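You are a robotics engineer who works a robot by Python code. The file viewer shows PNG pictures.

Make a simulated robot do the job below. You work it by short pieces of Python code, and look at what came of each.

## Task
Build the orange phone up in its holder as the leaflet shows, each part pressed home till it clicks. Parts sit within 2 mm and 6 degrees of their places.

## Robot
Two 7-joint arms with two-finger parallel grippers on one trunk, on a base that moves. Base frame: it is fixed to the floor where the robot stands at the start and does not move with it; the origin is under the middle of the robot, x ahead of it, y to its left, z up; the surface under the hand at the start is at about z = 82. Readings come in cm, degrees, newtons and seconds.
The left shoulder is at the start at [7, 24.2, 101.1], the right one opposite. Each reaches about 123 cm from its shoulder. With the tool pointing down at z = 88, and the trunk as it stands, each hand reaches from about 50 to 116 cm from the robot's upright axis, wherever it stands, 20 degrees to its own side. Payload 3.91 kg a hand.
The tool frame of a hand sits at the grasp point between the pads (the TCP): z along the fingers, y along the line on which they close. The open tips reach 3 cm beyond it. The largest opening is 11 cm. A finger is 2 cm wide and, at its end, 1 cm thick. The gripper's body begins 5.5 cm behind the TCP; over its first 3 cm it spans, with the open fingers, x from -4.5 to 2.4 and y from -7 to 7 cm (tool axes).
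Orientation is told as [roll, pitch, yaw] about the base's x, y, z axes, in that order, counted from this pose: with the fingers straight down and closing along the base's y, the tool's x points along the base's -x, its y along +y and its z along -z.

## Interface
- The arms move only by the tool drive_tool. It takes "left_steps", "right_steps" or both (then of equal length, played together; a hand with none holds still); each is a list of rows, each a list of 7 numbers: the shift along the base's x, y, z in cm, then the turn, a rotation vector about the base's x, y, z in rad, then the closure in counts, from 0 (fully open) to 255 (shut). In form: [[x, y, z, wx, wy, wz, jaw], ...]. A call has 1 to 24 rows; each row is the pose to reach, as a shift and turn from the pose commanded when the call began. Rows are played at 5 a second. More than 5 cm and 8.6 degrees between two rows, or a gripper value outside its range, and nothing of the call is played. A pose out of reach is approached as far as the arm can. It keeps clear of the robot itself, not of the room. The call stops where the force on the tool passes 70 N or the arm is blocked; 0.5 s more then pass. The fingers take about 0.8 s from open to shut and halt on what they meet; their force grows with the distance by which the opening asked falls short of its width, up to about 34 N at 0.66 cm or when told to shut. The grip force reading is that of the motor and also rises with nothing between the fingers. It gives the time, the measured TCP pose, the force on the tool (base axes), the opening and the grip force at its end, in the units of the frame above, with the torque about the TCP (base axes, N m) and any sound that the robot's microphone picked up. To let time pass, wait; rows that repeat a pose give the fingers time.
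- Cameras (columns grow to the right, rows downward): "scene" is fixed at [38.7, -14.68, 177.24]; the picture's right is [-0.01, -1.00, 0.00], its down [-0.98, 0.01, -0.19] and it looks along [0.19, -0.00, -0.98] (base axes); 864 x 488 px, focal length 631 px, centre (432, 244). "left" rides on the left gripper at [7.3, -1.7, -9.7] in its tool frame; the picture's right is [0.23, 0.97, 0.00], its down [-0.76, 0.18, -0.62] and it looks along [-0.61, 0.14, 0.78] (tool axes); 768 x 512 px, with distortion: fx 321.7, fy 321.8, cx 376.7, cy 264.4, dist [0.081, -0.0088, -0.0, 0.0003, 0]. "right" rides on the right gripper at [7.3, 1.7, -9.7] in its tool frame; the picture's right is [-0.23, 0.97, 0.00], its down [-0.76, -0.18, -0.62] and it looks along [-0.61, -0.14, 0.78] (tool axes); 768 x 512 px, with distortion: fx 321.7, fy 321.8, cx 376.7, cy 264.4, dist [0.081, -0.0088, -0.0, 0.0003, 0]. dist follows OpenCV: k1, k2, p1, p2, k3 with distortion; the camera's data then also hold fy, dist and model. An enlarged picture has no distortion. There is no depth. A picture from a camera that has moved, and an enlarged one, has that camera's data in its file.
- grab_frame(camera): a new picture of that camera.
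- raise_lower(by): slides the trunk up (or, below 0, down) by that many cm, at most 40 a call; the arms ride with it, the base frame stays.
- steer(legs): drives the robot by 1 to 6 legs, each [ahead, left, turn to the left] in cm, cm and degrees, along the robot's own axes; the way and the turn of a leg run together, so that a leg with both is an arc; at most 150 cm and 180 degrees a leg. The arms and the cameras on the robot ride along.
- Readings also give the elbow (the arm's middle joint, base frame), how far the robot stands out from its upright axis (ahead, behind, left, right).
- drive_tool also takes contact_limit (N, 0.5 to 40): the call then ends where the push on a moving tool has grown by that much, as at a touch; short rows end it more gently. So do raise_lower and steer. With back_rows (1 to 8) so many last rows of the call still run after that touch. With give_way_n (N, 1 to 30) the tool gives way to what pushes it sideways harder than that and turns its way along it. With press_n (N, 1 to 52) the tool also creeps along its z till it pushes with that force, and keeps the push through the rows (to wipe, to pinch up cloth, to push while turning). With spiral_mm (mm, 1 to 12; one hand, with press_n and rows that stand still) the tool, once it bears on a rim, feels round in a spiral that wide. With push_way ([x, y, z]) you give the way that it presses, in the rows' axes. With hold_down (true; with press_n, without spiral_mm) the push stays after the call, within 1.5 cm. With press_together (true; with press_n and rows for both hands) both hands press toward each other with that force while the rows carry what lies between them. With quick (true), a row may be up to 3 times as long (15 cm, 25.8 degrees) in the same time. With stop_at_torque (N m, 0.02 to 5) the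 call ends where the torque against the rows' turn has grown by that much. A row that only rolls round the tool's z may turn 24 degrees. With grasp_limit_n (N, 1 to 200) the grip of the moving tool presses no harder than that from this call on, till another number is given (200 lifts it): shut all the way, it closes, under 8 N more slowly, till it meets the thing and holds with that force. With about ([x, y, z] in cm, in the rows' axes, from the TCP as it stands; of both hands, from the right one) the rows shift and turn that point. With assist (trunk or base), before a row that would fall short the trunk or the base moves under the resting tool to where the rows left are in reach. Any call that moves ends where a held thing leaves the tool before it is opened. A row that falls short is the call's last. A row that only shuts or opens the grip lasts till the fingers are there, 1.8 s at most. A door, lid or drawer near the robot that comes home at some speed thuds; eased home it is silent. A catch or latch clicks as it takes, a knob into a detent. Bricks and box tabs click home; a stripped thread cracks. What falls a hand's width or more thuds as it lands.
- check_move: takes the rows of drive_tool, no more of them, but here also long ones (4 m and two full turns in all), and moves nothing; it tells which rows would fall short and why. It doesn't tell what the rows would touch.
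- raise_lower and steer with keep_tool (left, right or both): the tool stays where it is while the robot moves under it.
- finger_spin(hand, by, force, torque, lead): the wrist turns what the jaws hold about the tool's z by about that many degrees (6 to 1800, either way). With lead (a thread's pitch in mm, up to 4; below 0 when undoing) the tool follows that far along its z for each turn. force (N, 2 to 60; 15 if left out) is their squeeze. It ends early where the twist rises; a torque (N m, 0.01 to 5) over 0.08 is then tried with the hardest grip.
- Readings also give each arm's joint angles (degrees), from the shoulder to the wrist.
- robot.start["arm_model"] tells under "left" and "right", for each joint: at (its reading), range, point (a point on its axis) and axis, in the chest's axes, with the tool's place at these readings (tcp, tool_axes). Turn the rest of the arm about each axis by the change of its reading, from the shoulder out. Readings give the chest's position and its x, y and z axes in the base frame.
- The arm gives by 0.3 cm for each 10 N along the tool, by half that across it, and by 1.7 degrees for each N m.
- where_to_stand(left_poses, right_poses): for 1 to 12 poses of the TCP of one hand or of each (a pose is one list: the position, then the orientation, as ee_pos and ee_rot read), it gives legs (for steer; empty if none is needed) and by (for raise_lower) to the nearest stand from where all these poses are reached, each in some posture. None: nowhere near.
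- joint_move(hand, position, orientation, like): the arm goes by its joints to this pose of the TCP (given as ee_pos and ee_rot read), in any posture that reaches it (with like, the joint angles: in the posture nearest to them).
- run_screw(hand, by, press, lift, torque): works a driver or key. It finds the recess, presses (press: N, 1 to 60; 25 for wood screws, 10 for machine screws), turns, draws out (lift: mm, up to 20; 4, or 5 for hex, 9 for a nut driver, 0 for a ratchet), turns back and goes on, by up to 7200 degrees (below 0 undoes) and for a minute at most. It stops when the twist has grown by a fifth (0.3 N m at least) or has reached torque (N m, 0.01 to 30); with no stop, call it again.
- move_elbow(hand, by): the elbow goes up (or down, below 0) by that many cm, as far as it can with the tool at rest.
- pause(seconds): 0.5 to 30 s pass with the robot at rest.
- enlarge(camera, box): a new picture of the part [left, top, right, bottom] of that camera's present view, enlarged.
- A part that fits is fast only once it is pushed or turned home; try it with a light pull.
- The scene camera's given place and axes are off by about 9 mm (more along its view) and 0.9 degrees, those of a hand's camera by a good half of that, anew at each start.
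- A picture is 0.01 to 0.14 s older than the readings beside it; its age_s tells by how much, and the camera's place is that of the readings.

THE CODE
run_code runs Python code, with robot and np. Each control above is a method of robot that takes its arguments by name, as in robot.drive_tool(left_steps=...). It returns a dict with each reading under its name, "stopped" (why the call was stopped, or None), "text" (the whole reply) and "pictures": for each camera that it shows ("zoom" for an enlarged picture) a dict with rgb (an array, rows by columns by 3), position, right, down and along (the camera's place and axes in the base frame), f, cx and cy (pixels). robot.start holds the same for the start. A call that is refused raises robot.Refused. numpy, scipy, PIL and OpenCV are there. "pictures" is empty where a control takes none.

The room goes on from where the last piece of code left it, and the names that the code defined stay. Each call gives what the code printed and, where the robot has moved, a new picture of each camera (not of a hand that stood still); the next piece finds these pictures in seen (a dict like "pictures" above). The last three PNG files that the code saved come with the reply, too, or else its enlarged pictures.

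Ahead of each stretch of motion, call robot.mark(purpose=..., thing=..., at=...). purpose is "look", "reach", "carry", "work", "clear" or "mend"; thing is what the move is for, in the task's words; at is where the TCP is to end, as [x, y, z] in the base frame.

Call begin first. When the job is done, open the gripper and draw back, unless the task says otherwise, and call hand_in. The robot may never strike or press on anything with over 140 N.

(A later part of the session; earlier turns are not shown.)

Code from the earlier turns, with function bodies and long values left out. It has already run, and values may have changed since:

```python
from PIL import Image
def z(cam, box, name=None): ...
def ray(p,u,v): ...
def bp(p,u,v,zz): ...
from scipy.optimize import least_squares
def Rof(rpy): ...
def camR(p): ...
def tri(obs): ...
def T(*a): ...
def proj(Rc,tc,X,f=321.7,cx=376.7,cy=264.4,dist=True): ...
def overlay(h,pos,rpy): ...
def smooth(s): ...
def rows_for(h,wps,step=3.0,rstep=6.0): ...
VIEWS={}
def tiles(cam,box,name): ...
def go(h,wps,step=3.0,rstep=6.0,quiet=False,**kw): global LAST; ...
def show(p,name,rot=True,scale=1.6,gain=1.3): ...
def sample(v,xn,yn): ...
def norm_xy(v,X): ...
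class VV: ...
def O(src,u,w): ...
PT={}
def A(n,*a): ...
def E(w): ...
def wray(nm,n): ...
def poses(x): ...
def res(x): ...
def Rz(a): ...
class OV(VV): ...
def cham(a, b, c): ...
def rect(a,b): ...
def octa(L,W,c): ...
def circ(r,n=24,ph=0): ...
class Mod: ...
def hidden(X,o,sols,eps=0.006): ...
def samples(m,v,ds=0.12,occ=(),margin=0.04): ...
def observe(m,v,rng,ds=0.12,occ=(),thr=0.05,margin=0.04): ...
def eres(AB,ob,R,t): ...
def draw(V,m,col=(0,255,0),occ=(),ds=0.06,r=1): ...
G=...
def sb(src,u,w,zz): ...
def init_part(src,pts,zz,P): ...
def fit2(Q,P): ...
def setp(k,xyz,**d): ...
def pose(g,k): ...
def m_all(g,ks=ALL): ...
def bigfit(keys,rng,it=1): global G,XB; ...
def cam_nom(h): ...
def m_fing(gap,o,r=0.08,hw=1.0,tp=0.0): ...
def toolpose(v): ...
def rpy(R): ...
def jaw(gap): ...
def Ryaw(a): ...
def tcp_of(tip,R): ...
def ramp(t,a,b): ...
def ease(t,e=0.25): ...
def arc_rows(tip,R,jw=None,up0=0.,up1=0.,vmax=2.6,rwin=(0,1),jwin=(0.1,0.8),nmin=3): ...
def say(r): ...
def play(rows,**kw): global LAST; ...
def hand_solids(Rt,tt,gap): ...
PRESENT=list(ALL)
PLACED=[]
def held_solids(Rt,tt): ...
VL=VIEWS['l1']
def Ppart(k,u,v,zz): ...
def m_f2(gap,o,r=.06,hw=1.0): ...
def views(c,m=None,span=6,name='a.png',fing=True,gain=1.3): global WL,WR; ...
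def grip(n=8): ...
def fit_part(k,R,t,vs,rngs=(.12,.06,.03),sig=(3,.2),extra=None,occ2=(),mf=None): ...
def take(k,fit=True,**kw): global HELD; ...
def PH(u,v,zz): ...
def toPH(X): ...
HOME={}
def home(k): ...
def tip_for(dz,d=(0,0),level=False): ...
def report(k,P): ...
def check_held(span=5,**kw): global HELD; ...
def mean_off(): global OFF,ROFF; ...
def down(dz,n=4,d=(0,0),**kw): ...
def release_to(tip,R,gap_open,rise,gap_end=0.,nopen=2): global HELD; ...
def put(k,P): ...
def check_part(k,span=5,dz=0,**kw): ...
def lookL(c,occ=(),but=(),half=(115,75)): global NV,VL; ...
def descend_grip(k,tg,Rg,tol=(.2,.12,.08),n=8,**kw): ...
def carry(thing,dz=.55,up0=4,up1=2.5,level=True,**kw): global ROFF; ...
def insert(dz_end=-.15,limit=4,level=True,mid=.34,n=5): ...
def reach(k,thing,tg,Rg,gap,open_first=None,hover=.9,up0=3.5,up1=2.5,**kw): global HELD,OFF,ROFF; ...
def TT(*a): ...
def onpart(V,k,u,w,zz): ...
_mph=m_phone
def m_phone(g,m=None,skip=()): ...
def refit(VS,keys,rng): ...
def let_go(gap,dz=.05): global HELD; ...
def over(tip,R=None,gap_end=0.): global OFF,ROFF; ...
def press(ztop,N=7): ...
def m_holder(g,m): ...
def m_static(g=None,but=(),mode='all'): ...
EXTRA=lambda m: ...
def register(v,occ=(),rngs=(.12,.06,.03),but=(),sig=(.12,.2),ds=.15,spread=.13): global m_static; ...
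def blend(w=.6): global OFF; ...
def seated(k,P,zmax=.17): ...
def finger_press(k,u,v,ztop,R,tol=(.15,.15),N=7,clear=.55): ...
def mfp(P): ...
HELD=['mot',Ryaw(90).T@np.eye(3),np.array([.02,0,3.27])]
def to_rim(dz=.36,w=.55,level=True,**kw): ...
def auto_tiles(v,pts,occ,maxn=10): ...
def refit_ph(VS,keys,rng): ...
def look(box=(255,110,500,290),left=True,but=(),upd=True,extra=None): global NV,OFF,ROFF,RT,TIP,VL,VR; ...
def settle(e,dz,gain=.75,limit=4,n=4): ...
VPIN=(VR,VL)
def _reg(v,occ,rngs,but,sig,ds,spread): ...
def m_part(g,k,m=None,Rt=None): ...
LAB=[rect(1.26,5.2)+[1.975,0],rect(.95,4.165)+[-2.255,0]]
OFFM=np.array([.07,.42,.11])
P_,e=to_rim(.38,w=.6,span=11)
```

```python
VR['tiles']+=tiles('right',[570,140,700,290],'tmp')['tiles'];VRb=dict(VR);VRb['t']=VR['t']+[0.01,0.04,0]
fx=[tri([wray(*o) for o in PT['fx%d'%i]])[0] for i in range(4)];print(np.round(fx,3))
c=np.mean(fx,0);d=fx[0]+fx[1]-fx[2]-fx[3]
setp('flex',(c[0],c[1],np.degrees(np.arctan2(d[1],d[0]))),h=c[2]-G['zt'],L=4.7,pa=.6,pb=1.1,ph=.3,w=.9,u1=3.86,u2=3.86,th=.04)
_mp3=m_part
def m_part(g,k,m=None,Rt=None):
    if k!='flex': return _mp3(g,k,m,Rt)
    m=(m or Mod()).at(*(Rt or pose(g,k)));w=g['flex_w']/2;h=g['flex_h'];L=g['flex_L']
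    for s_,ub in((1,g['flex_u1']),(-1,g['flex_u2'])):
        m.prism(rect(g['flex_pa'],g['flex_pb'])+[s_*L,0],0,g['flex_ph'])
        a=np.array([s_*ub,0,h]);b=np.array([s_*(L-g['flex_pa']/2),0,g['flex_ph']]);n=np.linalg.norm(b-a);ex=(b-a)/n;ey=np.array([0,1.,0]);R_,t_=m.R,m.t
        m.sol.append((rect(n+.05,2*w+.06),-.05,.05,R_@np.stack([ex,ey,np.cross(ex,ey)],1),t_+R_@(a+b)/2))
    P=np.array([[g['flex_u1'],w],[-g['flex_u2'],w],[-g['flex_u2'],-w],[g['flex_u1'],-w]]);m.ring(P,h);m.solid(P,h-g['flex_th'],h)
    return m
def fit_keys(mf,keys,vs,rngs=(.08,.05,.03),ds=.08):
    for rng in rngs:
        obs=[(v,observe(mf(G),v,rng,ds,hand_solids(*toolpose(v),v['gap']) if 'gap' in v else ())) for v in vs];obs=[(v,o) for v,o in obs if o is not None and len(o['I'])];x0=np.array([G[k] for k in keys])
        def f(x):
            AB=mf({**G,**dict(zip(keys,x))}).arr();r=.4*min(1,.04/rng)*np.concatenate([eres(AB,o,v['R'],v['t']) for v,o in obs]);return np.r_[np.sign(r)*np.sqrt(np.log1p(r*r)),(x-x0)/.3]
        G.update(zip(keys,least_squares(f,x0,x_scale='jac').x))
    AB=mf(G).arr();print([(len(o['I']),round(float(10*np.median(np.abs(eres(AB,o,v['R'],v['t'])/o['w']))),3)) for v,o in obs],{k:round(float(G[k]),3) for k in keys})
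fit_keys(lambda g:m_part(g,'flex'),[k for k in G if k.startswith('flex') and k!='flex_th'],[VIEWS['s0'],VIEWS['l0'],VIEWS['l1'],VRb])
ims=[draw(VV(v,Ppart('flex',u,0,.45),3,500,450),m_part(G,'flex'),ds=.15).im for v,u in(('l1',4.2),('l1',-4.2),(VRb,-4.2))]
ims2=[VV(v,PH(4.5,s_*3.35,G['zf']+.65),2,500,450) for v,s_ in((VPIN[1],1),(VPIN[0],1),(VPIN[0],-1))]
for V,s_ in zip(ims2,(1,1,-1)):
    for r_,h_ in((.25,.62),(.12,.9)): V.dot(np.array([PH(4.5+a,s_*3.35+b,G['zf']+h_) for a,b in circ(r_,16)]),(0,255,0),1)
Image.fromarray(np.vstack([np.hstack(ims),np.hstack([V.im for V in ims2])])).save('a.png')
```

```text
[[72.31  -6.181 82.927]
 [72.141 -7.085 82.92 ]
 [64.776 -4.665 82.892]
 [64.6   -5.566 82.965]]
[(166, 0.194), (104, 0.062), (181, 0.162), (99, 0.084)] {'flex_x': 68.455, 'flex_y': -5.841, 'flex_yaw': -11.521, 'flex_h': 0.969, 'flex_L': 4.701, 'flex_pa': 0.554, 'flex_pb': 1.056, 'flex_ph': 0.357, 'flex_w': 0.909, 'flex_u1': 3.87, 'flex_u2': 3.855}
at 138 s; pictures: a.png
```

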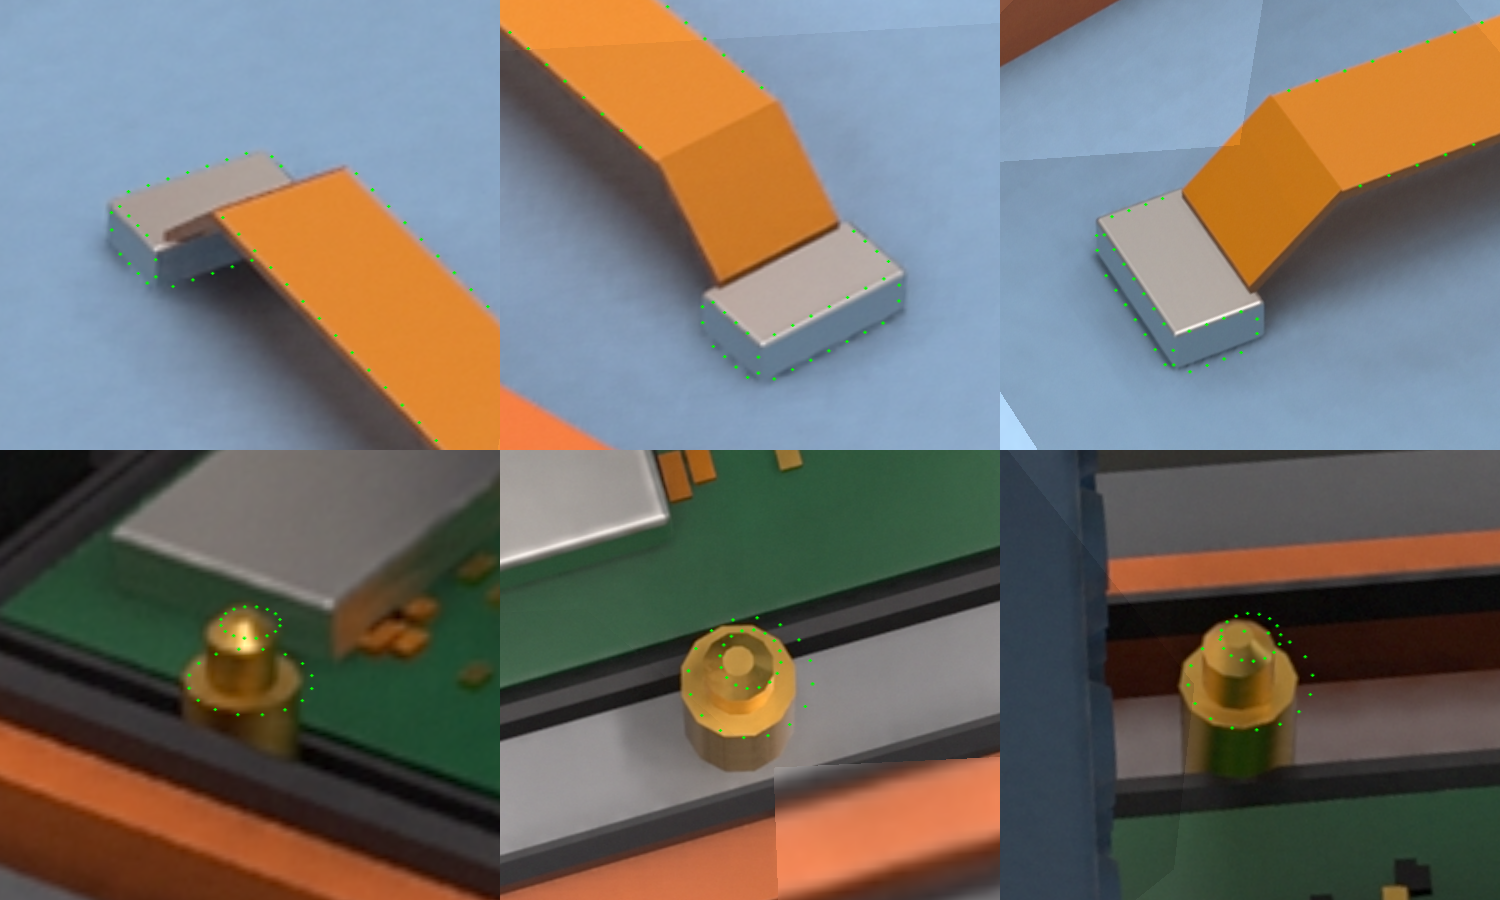

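```python
G.update(flex_z=82.08,flex_pa=.6,flex_pb=1.1,flex_ph=.28,flex_h=.9,flex_th=.05)
fit_keys(lambda g:m_part(g,'flex'),['flex_'+k for k in 'x y z yaw h L ph w u1 u2 pa pb'.split()],[VIEWS['s0'],VIEWS['l0'],VIEWS['l1'],VRb],(.06,.04,.03,.025))
ims=[draw(VV(v,Ppart('flex',u,0,.45),3,500,450),m_part(G,'flex'),ds=.15).im for v,u in(('l1',4.2),('l1',-4.2),(VRb,-4.2),('l0',4.2),('s0',4.2),('s0',-4.2))]
Image.fromarray(np.vstack([np.hstack(ims[:3]),np.hstack(ims[3:])])).save('c.png')
PRESENT.append('flex');MODE='all';OFF=OFFM+[0,0,.12]
Rg=Ryaw(G['flex_yaw']);tg=Ppart('flex',0,0,G['flex_h']-.2)
reach('flex','flex cable',tg,Rg,1.5,open_first=6.4,hover=.9,up0=3,up1=3.5,jwin=(.3,.7));views(tg,m_static(),span=12)
```

```text
[(141, 0.166), (104, 0.066), (175, 0.146), (97, 0.08)] {'flex_x': 68.447, 'flex_y': -5.839, 'flex_z': 82.082, 'flex_yaw': -11.522, 'flex_h': 0.914, 'flex_L': 4.689, 'flex_ph': 0.303, 'flex_w': 0.908, 'flex_u1': 3.872, 'flex_u2': 3.855, 'flex_pa': 0.596, 'flex_pb': 1.068}
time_s: 139.6 | ee_pos: [62.58, -18.01, 87.22] | ee_rot: [0.1, -0.2, 2.9] | wrist_force: [-0.5, 0.0, 1.7] | ft_torque: [-0.05, 0.05, -0.04] | finger_gap: 6.36 | finger_force: 0.3 | joint angles: [-54.0, 134.6, 54.4, 124.1, 106.0, -69.8, 65.4] | right joints allow a turn about the tool's z of: [110.0, -240.0]
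11 every row is in reach
time_s: 142.2 | ee_pos: [68.14, -6.17, 86.57] | ee_rot: [-0.2, 0.0, -11.8] | wrist_force: [0.1, 0.0, 0.5] | ft_torque: [-0.01, -0.01, -0.03] | finger_gap: 3.35 | finger_force: 0.0 | joint angles: [-64.5, 146.5, 65.3, 113.7, 105.5, -73.1, 85.2] | right joints allow a turn about the tool's z of: [80.0, -250.0]
 reg right [323, 276, 321, 272, 322] 986 inl 0.54 med mm 0.088 [ 0.06  0.22 -0.29] [ 0.04  0.01 -0.  ]
 tip [68.332 -5.878 83.494] rpy [ -0.41   0.3  -11.84] | vs cmd [-0.025  0.4   -0.093] [-0.35  0.37 -0.32] | vs cam read [0.066 0.326 0.02 ]
 reg left [354, 356, 354, 130, 135] 887 inl 0.59 med mm 0.079 [-0.04  0.1   0.1 ] [ 0.06  0.07 -0.03]
err [-0.114 -0.038  0.697]
at 143 s; pictures: scene, right, c.png, b.png, a.png
```

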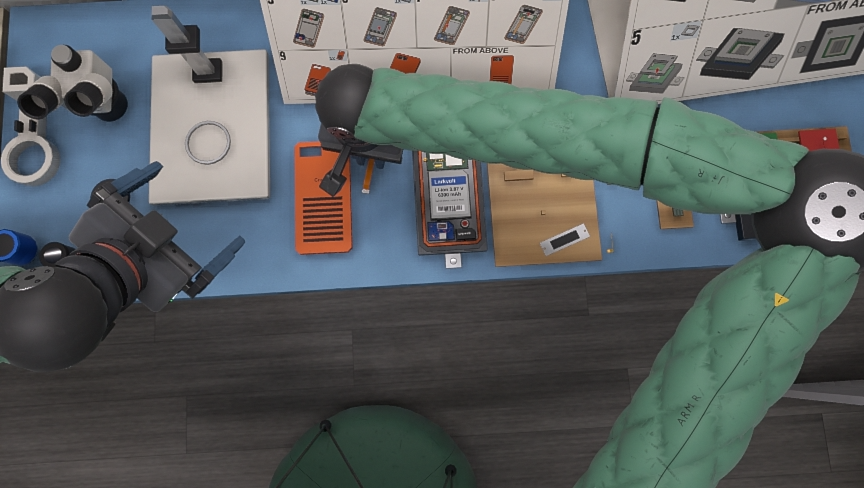

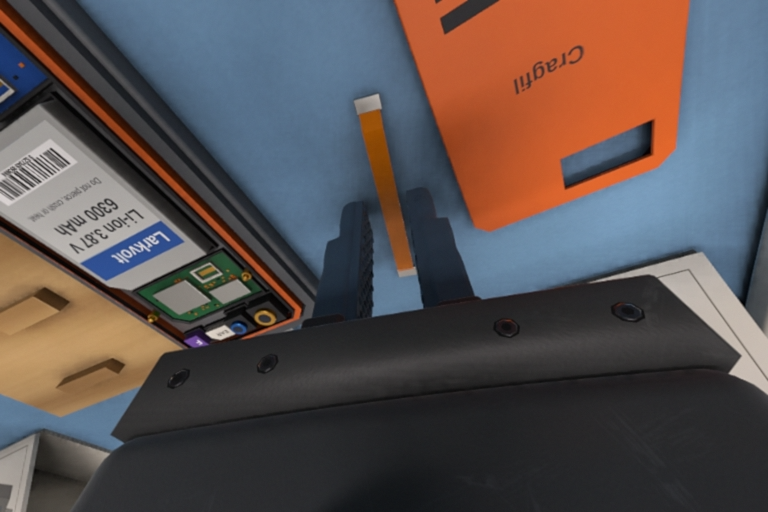

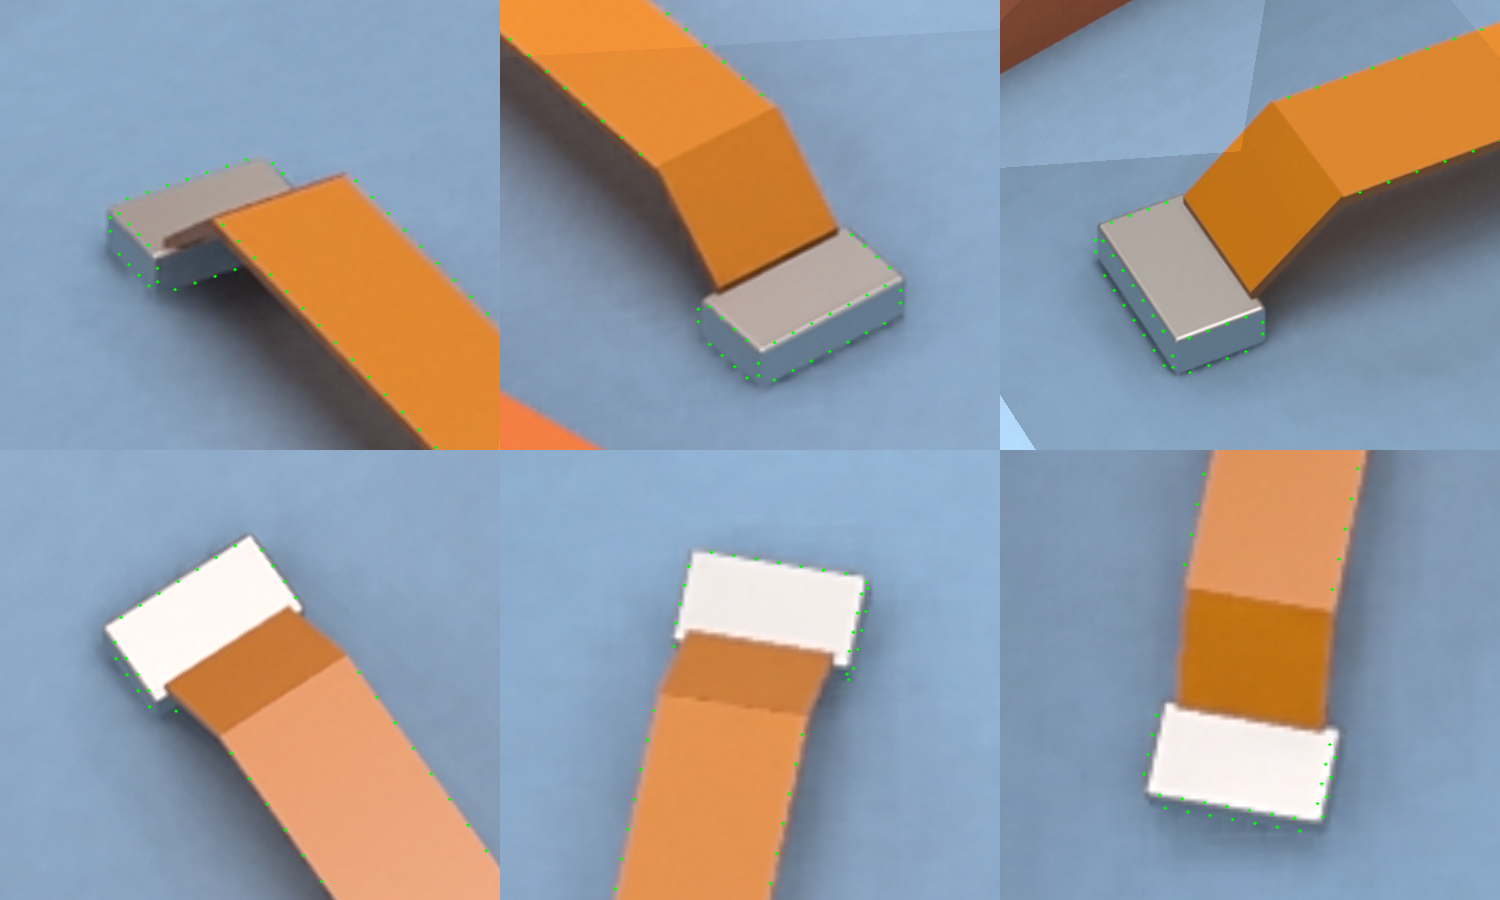

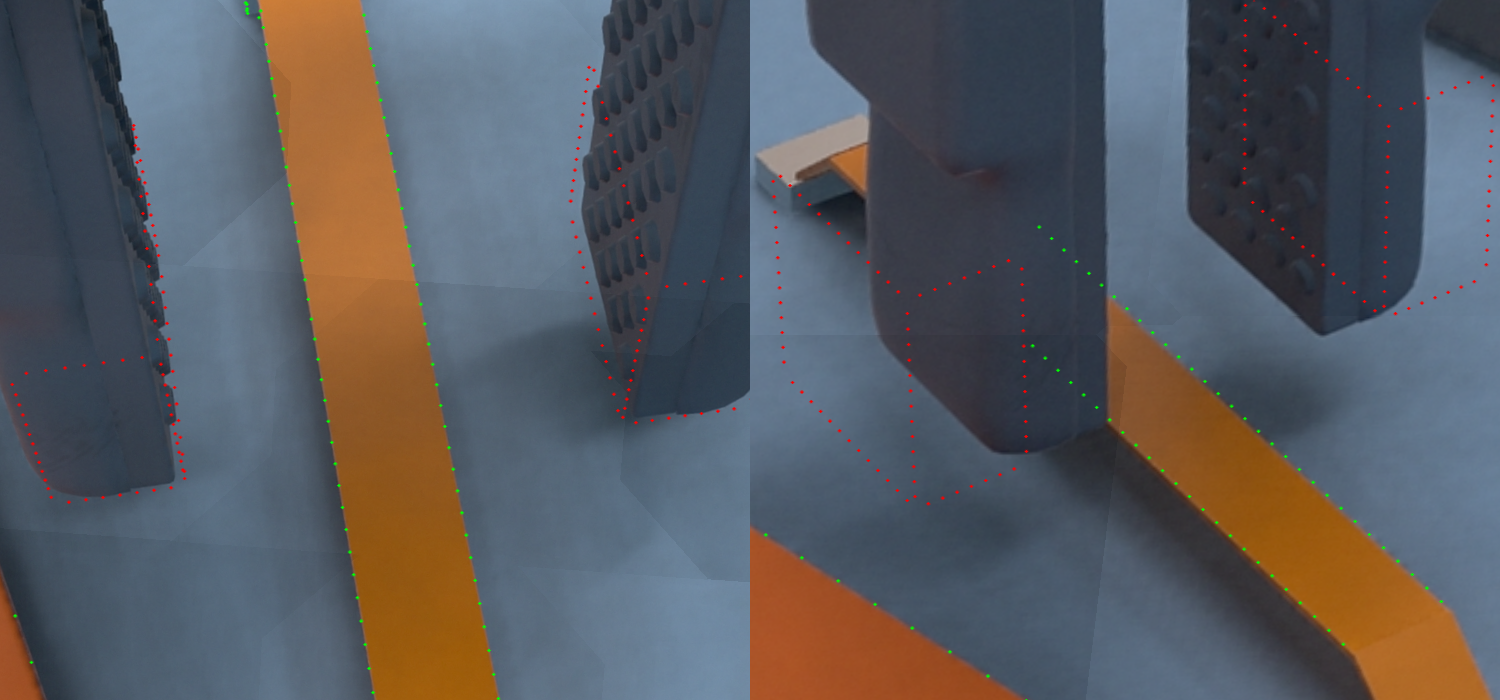

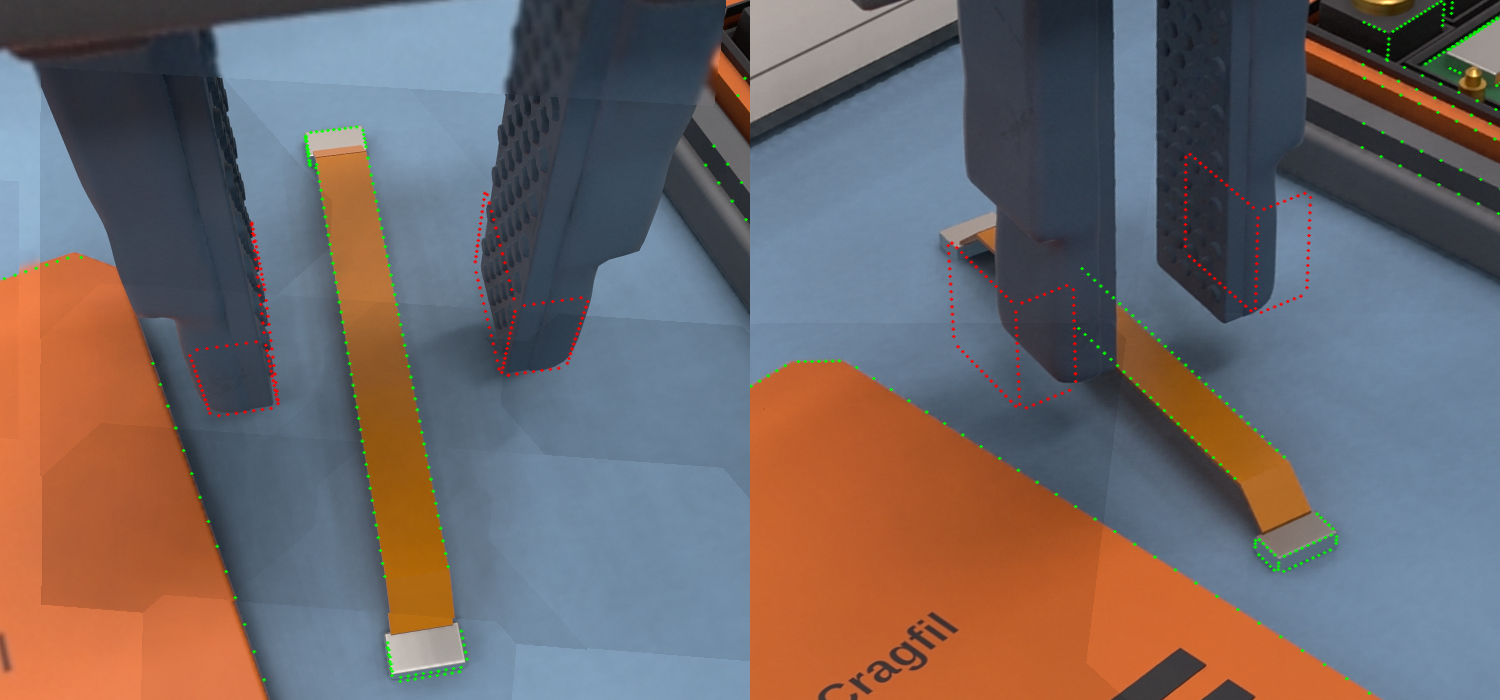

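```python
LAST=robot.pause(seconds=0.5);say(LAST);MODE='phone'
look(but=('flex',),left=False);lookL(PH(0,6,83),hand_solids(*toolpose(VR),LAST['right_finger_gap']),half=(150,95))
fit_keys(lambda g:m_part(g,'flex'),['flex_'+k for k in 'x y z yaw h L ph w u1 u2 pa pb'.split()],[VR,dict(VRb,t=VRb['t']-[.01,.04,0])],(.08,.05,.03,.025))
P_=fit_part('flex',*pose(G,'flex'),[VR,VL],rngs=(.05,.03,.025))
ims=[draw(VV(v,Ppart('flex',u,0,.45),3,500,450),m_part(G,'flex'),ds=.15).im for v,u in((VR,4.2),(VR,-4.2),(VR,0),(VL,4.2),(VL,-4.2),(VL,-1.5))]
Image.fromarray(np.vstack([np.hstack(ims[:3]),np.hstack(ims[3:])])).save('c.png');views(tg,m_static(),span=8)
```

```text
time_s: 143.7 | ee_pos: [68.25, -6.33, 86.46] | ee_rot: [-0.3, 0.2, -11.8] | wrist_force: [-0.2, -0.2, 0.3] | mean force: [0.23, -0.25, -0.16] | ft_torque: [0.05, 0.0, 0.0] | finger_gap: 1.47 | finger_force: 0.1 | joint angles: [-64.5, 146.5, 65.3, 113.7, 105.8, -73.2, 84.9]
 reg right [237, 166, 77, 287, 231] 637 inl 0.69 med mm 0.063 [-0.16  0.11 -0.1 ] [0.16 0.07 0.06]
 tip [68.296 -5.921 83.497] rpy [ -0.53   0.34 -11.72] | vs cmd [-0.057  0.362 -0.089] [-0.45  0.44 -0.2 ] | vs cam read [0.207 0.367 0.1  ]
 reg left [473, 473, 473, 209, 210] 1186 inl 0.63 med mm 0.066 [-0.03  0.07  0.03] [0.03 0.17 0.03]
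[(123, 0.016), (98, 0.015)] {'flex_x': 68.485, 'flex_y': -5.821, 'flex_z': 82.039, 'flex_yaw': -11.369, 'flex_h': 0.901, 'flex_L': 4.675, 'flex_ph': 0.302, 'flex_w': 0.909, 'flex_u1': 3.88, 'flex_u2': 3.83, 'flex_pa': 0.591, 'flex_pb': 1.057}
 fit flex [('right', 152, 152, 0.04), ('left', 140, 167, 0.114)] moved [-0.45  0.04  0.02] [-0.006  0.001  0.011] sd [0.28 0.09 0.04] [0.004 0.002 0.006]
at 144 s; pictures: scene, right, c.png, a.png
```

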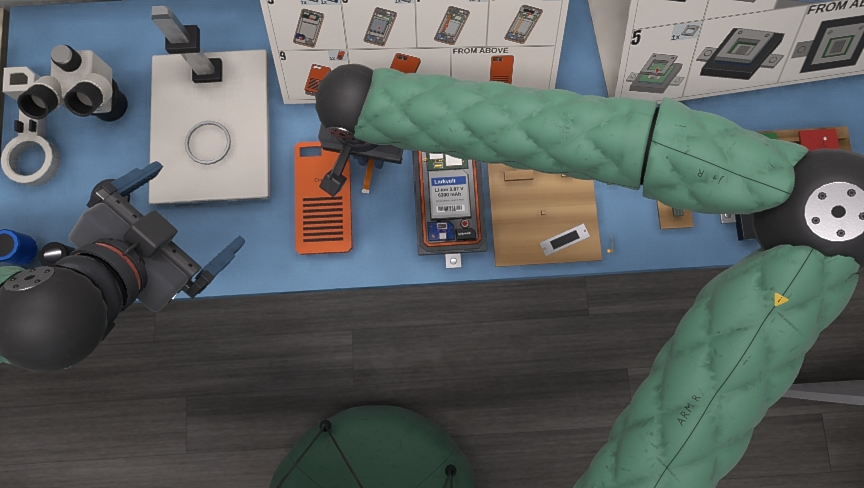

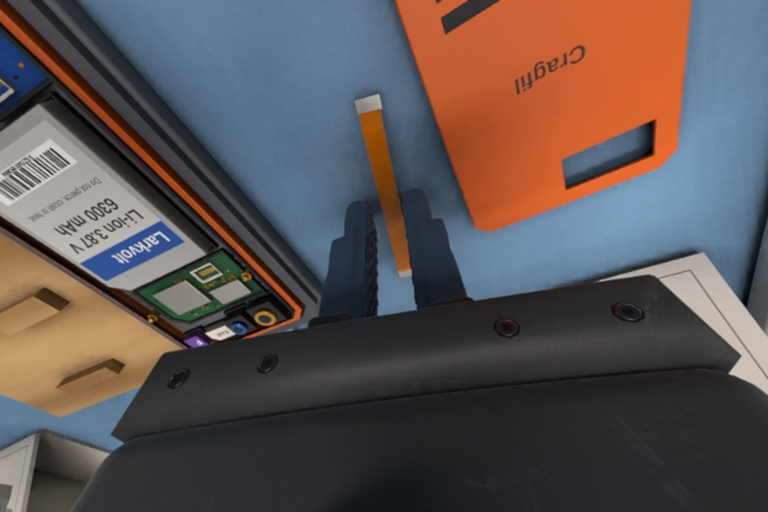

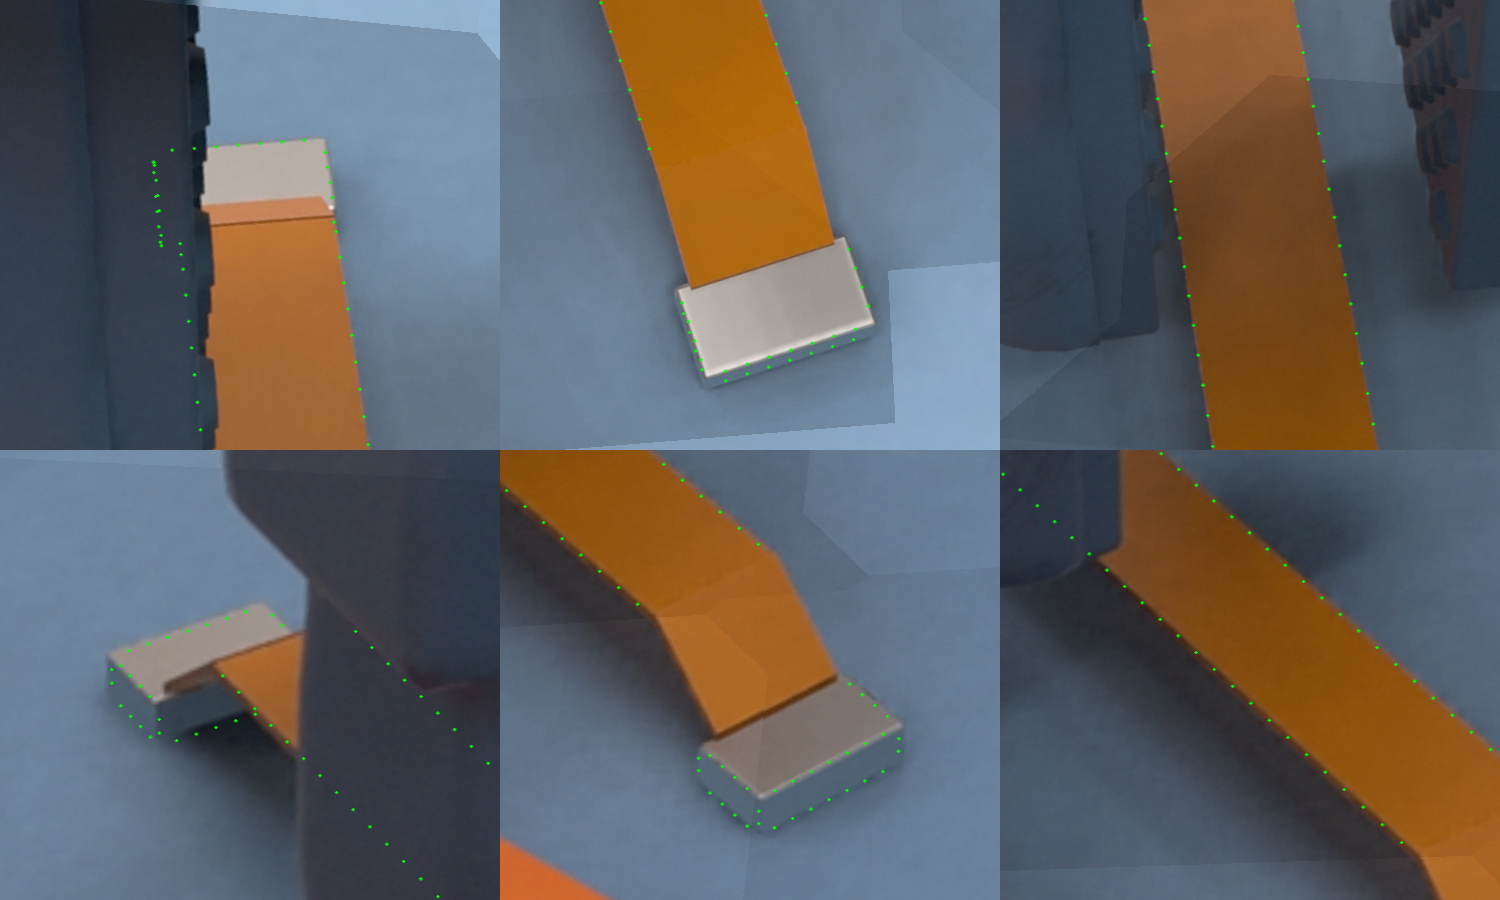

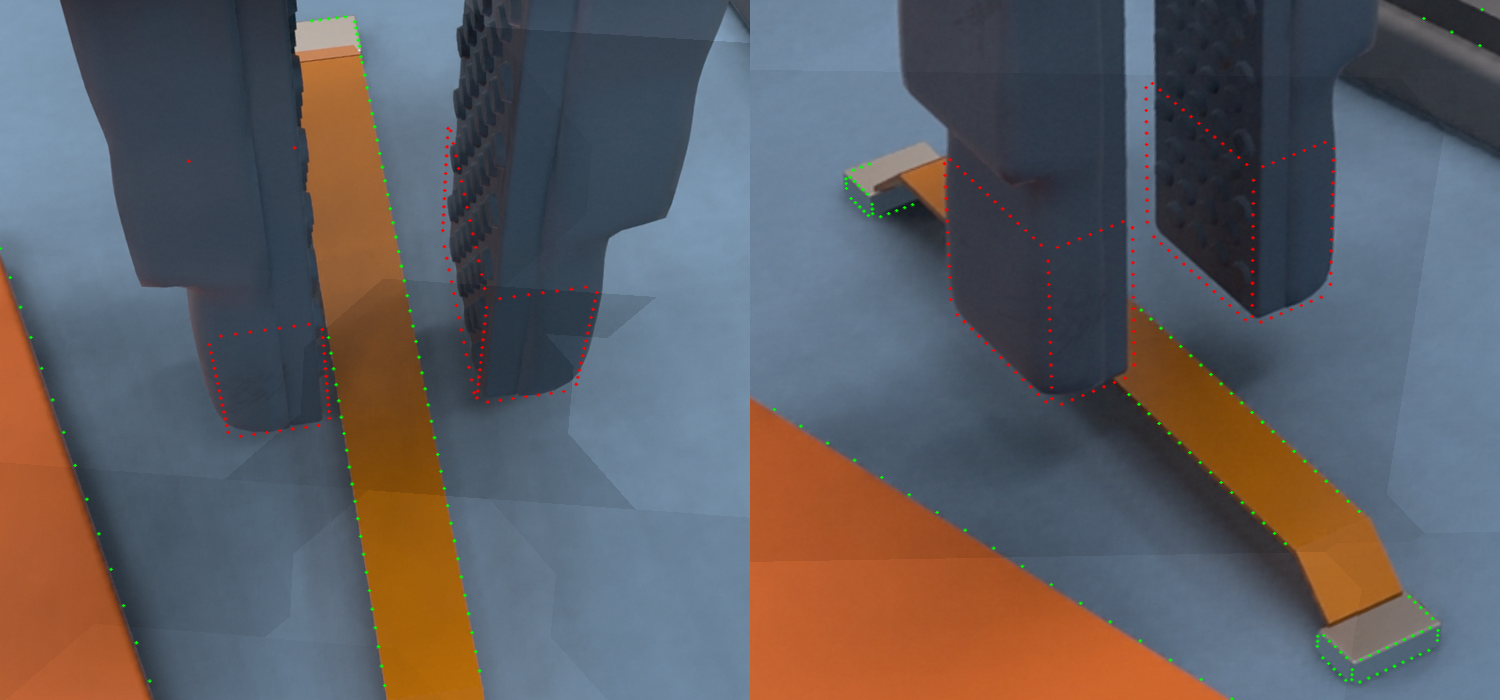

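```python
G.update(flex_u1=3.86,flex_u2=3.86,flex_L=4.685)
def _ms(g=None,but=(),mode='all'):
    g=g or G;full=m_phone(g,skip=PLACED)
    for k in PRESENT:
        if k not in but: m_part(g,k,full)
    if mode=='all': return full
    m=_mph(g,skip=('gold','blue','spk')) if mode=='phone' else m_holder(g,Mod())
    for k in PRESENT:
        if k in but or (k in PLACED)!=(mode=='phone'): continue
        if mode=='phone' and k=='bat':
            m.at(*pose(g,k));[m.ring(P,g['bat_h']+.002) for P in LAB]
        elif mode!='phone' or k in USE: m_part(g,k,m)
    m.sol=full.sol;return m
m_static=_ms;USE=()
VRs,VLs=VR,VL;Lb_=[v for k,v in VIEWS.items() if k[0]=='l'][-3];VR=[v for k,v in VIEWS.items() if k[0]=='r' and v.get('gap')==5.79][-1];gp=LAST['right_finger_gap'];LAST['right_finger_gap']=5.79
for v in(VR,Lb_): register(v,hand_solids(*toolpose(VR),5.79),(.05,.04,.03),but=('bat',),spread=.02)
for k in('sub','main','bat'):
    P=fit_part(k,*pose(G,k),[VR,Lb_],rngs=(.05,.035,.025),occ2=m_static(but=(k,)).sol);report(k,P);put(k,P)
LAST['right_finger_gap']=gp;VR,VL=VRs,VLs
sA=Ppart('main',G['msock_u'],G['msock_v'],.12);sB=Ppart('sub',G['subsock_u'],G['subsock_v'],.12);print(toPH(sA),toPH(sB))
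HOME['flex']=(Rz(np.degrees(np.arctan2(*(sA-sB)[1::-1]))),np.r_[((sA+sB)/2)[:2],G['zf']+.12])
look(but=('flex',));P_=fit_part('flex',*pose(G,'flex'),[VR,VL],rngs=(.06,.04,.025),sig=(.5,.1));put('flex',P_);print(G['flex_z'])
Rg=Ryaw(G['flex_yaw']);tg=Ppart('flex',0,0,G['flex_h']-.22);blend(.8)
descend_grip('flex',tg,Rg,tol=(.25,.14,.06))
```

```text
reg right [287, 287, 287, 287, 288] 487 inl 0.94 med mm 0.015 [ 0.05 -0.03 -0.  ] [-0.01 -0.02 -0.  ]
 reg left [337, 337, 337, 337, 337] 582 inl 0.86 med mm 0.024 [-0.06  0.   -0.02] [ 0.01  0.03 -0.04]
 fit sub [('right', 261, 261, 0.023), ('left', 229, 229, 0.037)] moved [0.09 0.03 0.15] [-0.003 -0.003  0.005] sd [0.17 0.2  0.1 ] [0.002 0.002 0.004]
 sub vs home: duvz [-0.003 -0.002  0.005] rot [0.09 0.02 0.15]
 fit main [('right', 213, 213, 0.069), ('left', 349, 352, 0.076)] moved [-0.06  0.19 -0.1 ] [-0.006 -0.009  0.003] sd [0.12 0.13 0.13] [0.005 0.003 0.004]
 main vs home: duvz [-0.007 -0.009  0.003] rot [-0.05  0.19 -0.1 ]
 fit bat [('right', 396, 396, 0.061), ('left', 250, 275, 0.111)] moved [ 0.04 -0.04  0.01] [-0.017  0.003 -0.007] sd [0.07 0.05 0.04] [0.003 0.002 0.004]
 bat vs home: duvz [-0.016  0.005 -0.007] rot [ 0.04 -0.05  0.01]
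[3.59812273 1.39732123 0.12434784] [-5.79390515  1.3979405   0.1242991 ]
 reg right [264, 119, 90, 258, 234] 466 inl 0.88 med mm 0.022 [-0.03 -0.09 -0.02] [0.06 0.03 0.06]
 tip [68.274 -5.921 83.527] rpy [ -0.37   0.17 -11.64] | vs cmd [-0.09   0.356 -0.06 ] [-0.33  0.24 -0.12] | vs cam read [0.174 0.361 0.13 ]
 reg left [205, 205, 205, 86, 119] 352 inl 0.88 med mm 0.040 [-0.01 -0.03  0.06] [-0.    0.09 -0.05]
 fit flex [('right', 151, 151, 0.042), ('left', 156, 168, 0.098)] moved [-0.23 -0.    0.08] [-0.018  0.002  0.038] sd [0.24 0.08 0.03] [0.004 0.002 0.006]
82.07663592561094
time_s: 145.0 | ee_pos: [68.31, -6.2, 85.82] | ee_rot: [0.2, -0.1, -11.2] | wrist_force: [-0.2, -0.5, -0.9] | ft_torque: [0.03, 0.01, 0.02] | finger_gap: 1.47 | finger_force: 0.0 | joint angles: [-64.9, 146.5, 65.0, 113.7, 104.9, -72.2, 84.7] | right joints allow a turn about the tool's z of: [80.0, -250.0]
 reg right [204, 203, 169, 203, 175] 375 inl 0.82 med mm 0.031 [-0.02 -0.11  0.06] [ 0.03  0.   -0.01]
 tip [68.442 -5.747 82.815] rpy [  0.15  -0.28 -11.03] | vs cmd [-0.099  0.436  0.011] [-0.24 -0.07  0.14] | vs cam read [0.156 0.352 0.077]
 err in tool axes [ 0.039  0.065 -0.057]
time_s: 145.9 | ee_pos: [68.43, -6.13, 85.81] | ee_rot: [-0.1, 0.1, -11.3] | wrist_force: [-0.4, -0.8, 1.3] | mean force: [-0.16, 0.2, 0.05] | ft_torque: [-0.02, 0.02, 0.0] | finger_gap: 0.81 | finger_force: 23.3 | joint angles: [-64.8, 146.7, 64.9, 113.6, 105.1, -72.3, 84.7] | right joints allow a turn about the tool's z of: [80.0, -250.0]
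 reg right [201, 56, 82, 201, 178] 385 inl 0.78 med mm 0.032 [-0.1  -0.18  0.05] [-0.06  0.05  0.04]
 tip [68.429 -5.704 82.794] rpy [ -0.04  -0.14 -11.07] | vs cmd [-0.103  0.487 -0.009] [-0.39  0.1   0.1 ] | vs cam read [0.084 0.379 0.131]
 reg left [203, 203, 203, 98, 116] 354 inl 0.87 med mm 0.037 [-0.01 -0.04  0.08] [-0.02  0.11 -0.03]
 fit flex [('right', 120, 120, 0.028), ('left', 148, 155, 0.077)] moved [ 0.62 -0.16  0.18] [-0.012  0.11   0.008] sd [0.3  0.1  0.04] [0.003 0.003 0.007]
 in tool [-0.026  0.005  3.71 ]
at 146 s; pictures: scene, right, a.png
```

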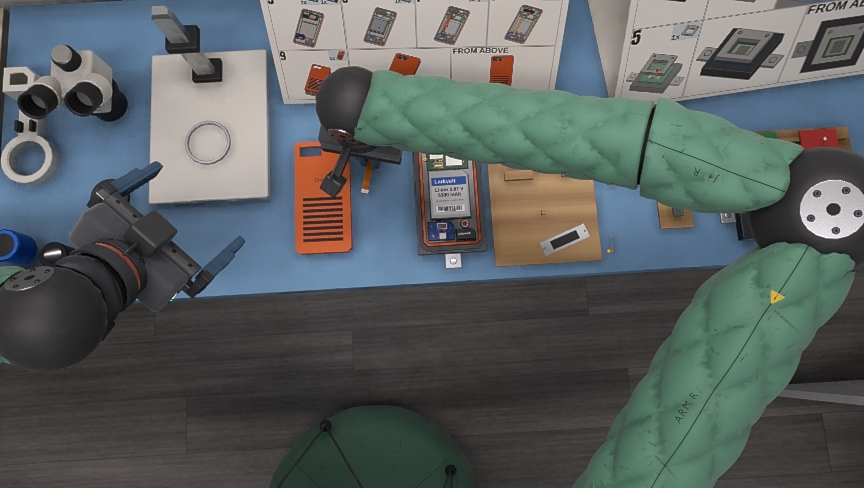

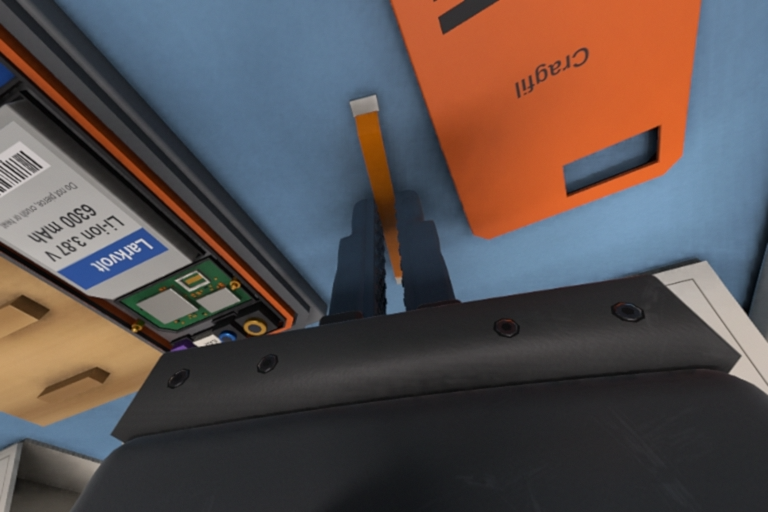

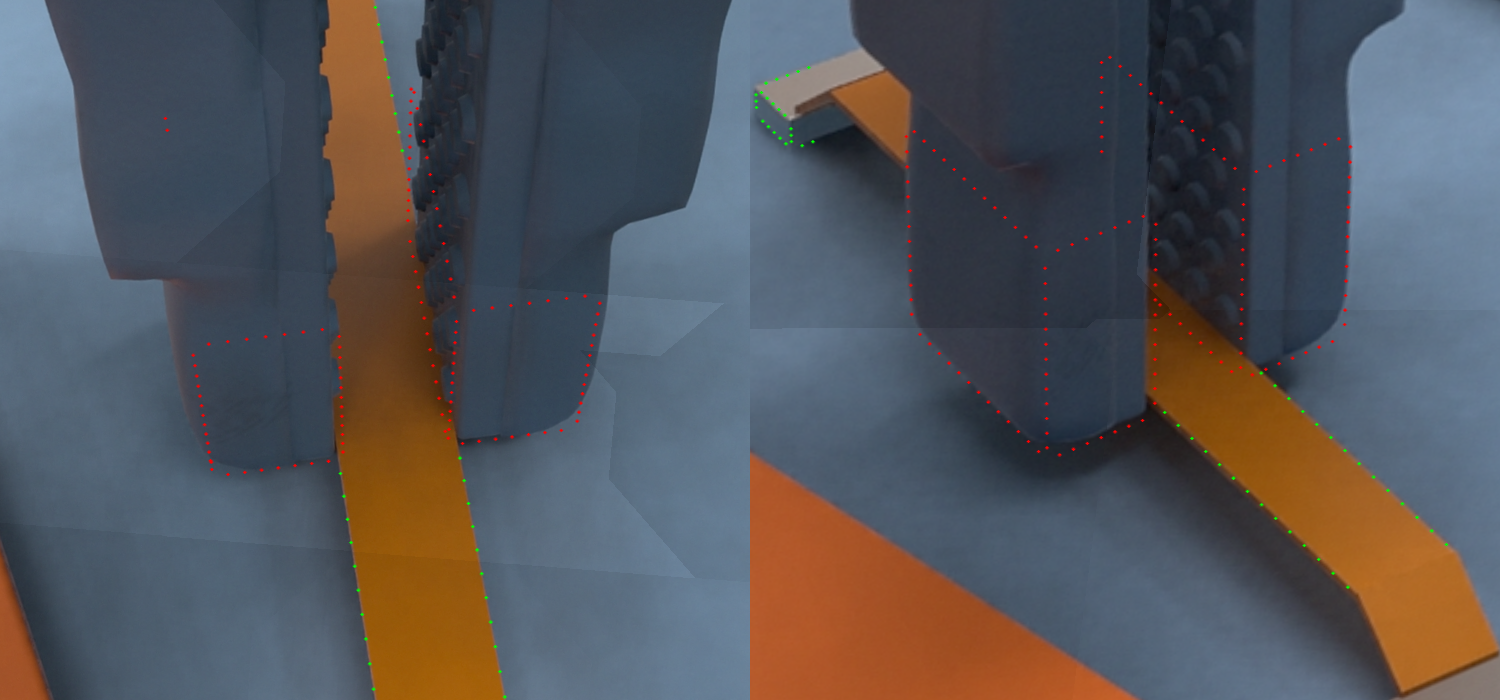

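```python
USE=('sub',);OFF=OFFM.copy();P_=carry('flex cable',dz=.8,up0=5.5,up1=3,vmax=1.9);P_=check_held(span=11,rngs=(.04,.03,.025),sig=(1.5,.05))
```

```text
14 [0.  0.  2.8] every row is in reach
time_s: 149.0 | ee_pos: [62.54, -16.8, 88.18] | ee_rot: [0.1, 0.1, 2.8] | wrist_force: [0.4, 0.4, -0.6] | ft_torque: [-0.01, -0.03, 0.05] | finger_gap: 0.81 | finger_force: 24.1 | joint angles: [-55.3, 135.1, 57.4, 123.7, 106.7, -71.7, 66.5] | right joints allow a turn about the tool's z of: [110.0, -240.0]
 reg right [330, 134, 138, 190, 149] 587 inl 0.89 med mm 0.022 [-0.03 -0.08  0.09] [0.06 0.03 0.02]
 tip [ 62.689 -16.275  85.355] rpy [0.05 0.01 2.95] | vs cmd [0.133 0.371 0.155] [0.05 0.02 0.1 ] | vs cam read [0.18  0.382 0.109]
 reg left [390, 388, 390, 388, 390] 699 inl 0.84 med mm 0.025 [0.01 0.   0.07] [-0.01  0.04 -0.02]
 fit flex [('right', 119, 119, 0.066), ('left', 192, 210, 0.094)] moved [-0.24 -0.03 -0.01] [ 0.002 -0.005 -0.015] sd [0.27 0.06 0.04] [0.003 0.002 0.004]
 in tool [-0.028 -0.003  3.725] tip in phone [-1.064  1.344  1.674]
 flex vs home: duvz [ 0.062 -0.056  0.829] rot [0.27 0.06 0.1 ]
 fit flex [('right', 120, 120, 0.062), ('left', 194, 211, 0.093)] moved [ 0.02  0.01 -0.01] [-0.001 -0.    -0.   ] sd [0.26 0.06 0.04] [0.003 0.002 0.004]
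 in tool [-0.027 -0.003  3.725] tip in phone [-1.064  1.344  1.674]
 flex vs home: duvz [ 0.061 -0.056  0.829] rot [0.29 0.07 0.09]
at 149 s; pictures: scene, right, a.png
```

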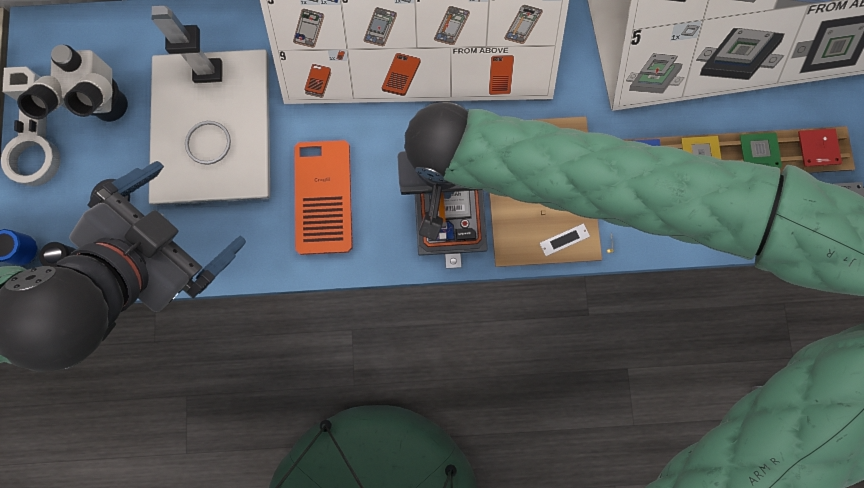

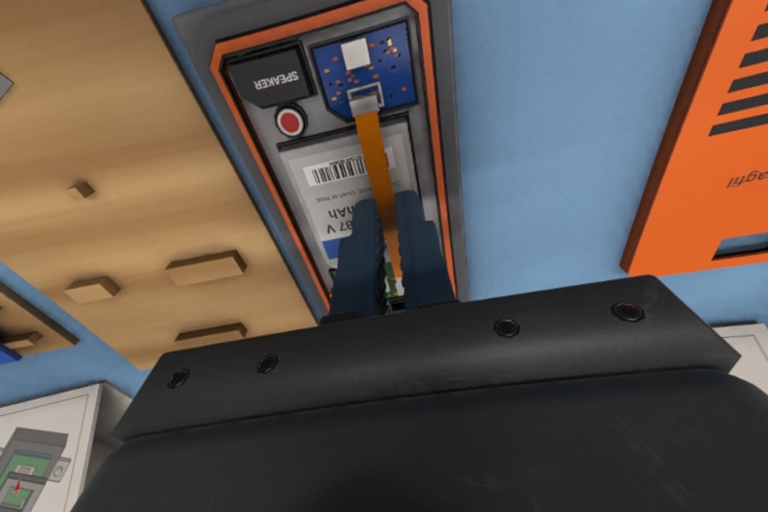

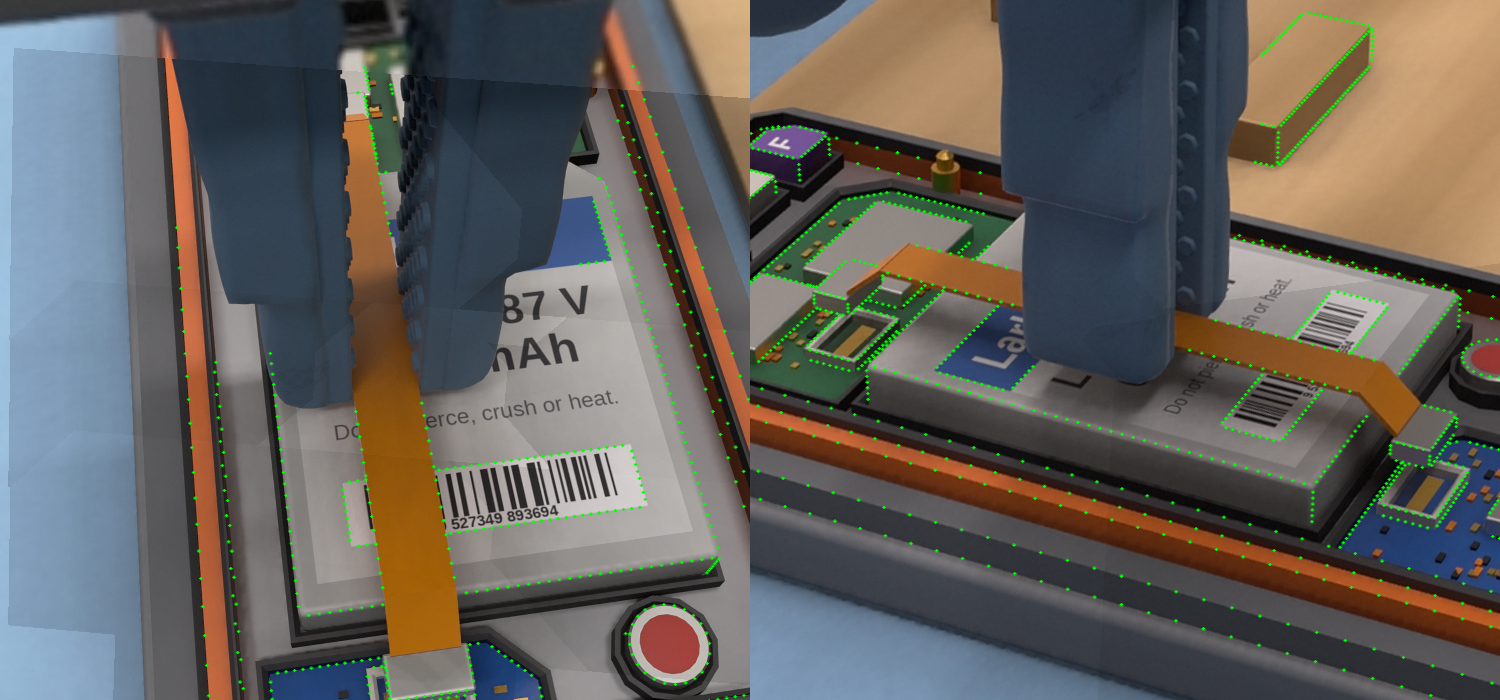

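```python
def ends(P,k='flex',pts=((4.7,0),(-4.7,0)),span=3,name='b.png',zz=0):
    m=m_static(but=(k,));m_part(G,k,m,Rt=P);hs=hand_solids(*toolpose(VR),LAST['right_finger_gap'])
    ims=[[draw(VV(v,P[1]+P[0]@[u,w,zz],span,650,480),m,occ=hs,ds=.15).im for u,w in pts] for v in(VR,VL)]
    Image.fromarray(np.vstack([np.hstack(r) for r in ims])).save(name)
P_,e=to_rim(.3,w=.7,span=11);ends(P_)
```

```text
time_s: 150.1 | ee_pos: [62.6, -16.74, 87.63] | ee_rot: [0.1, 0.1, 2.7] | wrist_force: [-0.5, 0.2, 0.2] | ft_torque: [0.01, -0.01, 0.0] | finger_gap: 0.81 | finger_force: 24.0 | joint angles: [-55.6, 135.2, 57.0, 123.9, 106.2, -71.2, 66.8] | right joints allow a turn about the tool's z of: [110.0, -240.0]
 reg right [348, 217, 347, 105, 193] 633 inl 0.87 med mm 0.021 [ 0.03 -0.12  0.05] [-0.1   0.02  0.01]
 tip [ 62.617 -16.269  84.737] rpy [0.02 0.06 2.9 ] | vs cmd [0.11  0.338 0.053] [0.06 0.08 0.14] | vs cam read [0.045 0.388 0.109]
 reg left [377, 378, 377, 381, 379] 677 inl 0.86 med mm 0.022 [0.01 0.   0.06] [-0.    0.05 -0.02]
 fit flex [('right', 120, 120, 0.066), ('left', 182, 187, 0.053)] moved [0.21 0.01 0.06] [0.    0.002 0.002] sd [0.25 0.05 0.03] [0.003 0.002 0.004]
 in tool [-0.027  0.001  3.723] tip in phone [-1.135  1.354  1.056]
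 flex vs home: duvz [-0.011 -0.042  0.213] rot [0.46 0.11 0.1 ]
at 150 s; pictures: scene, right, a.png, b.png
```

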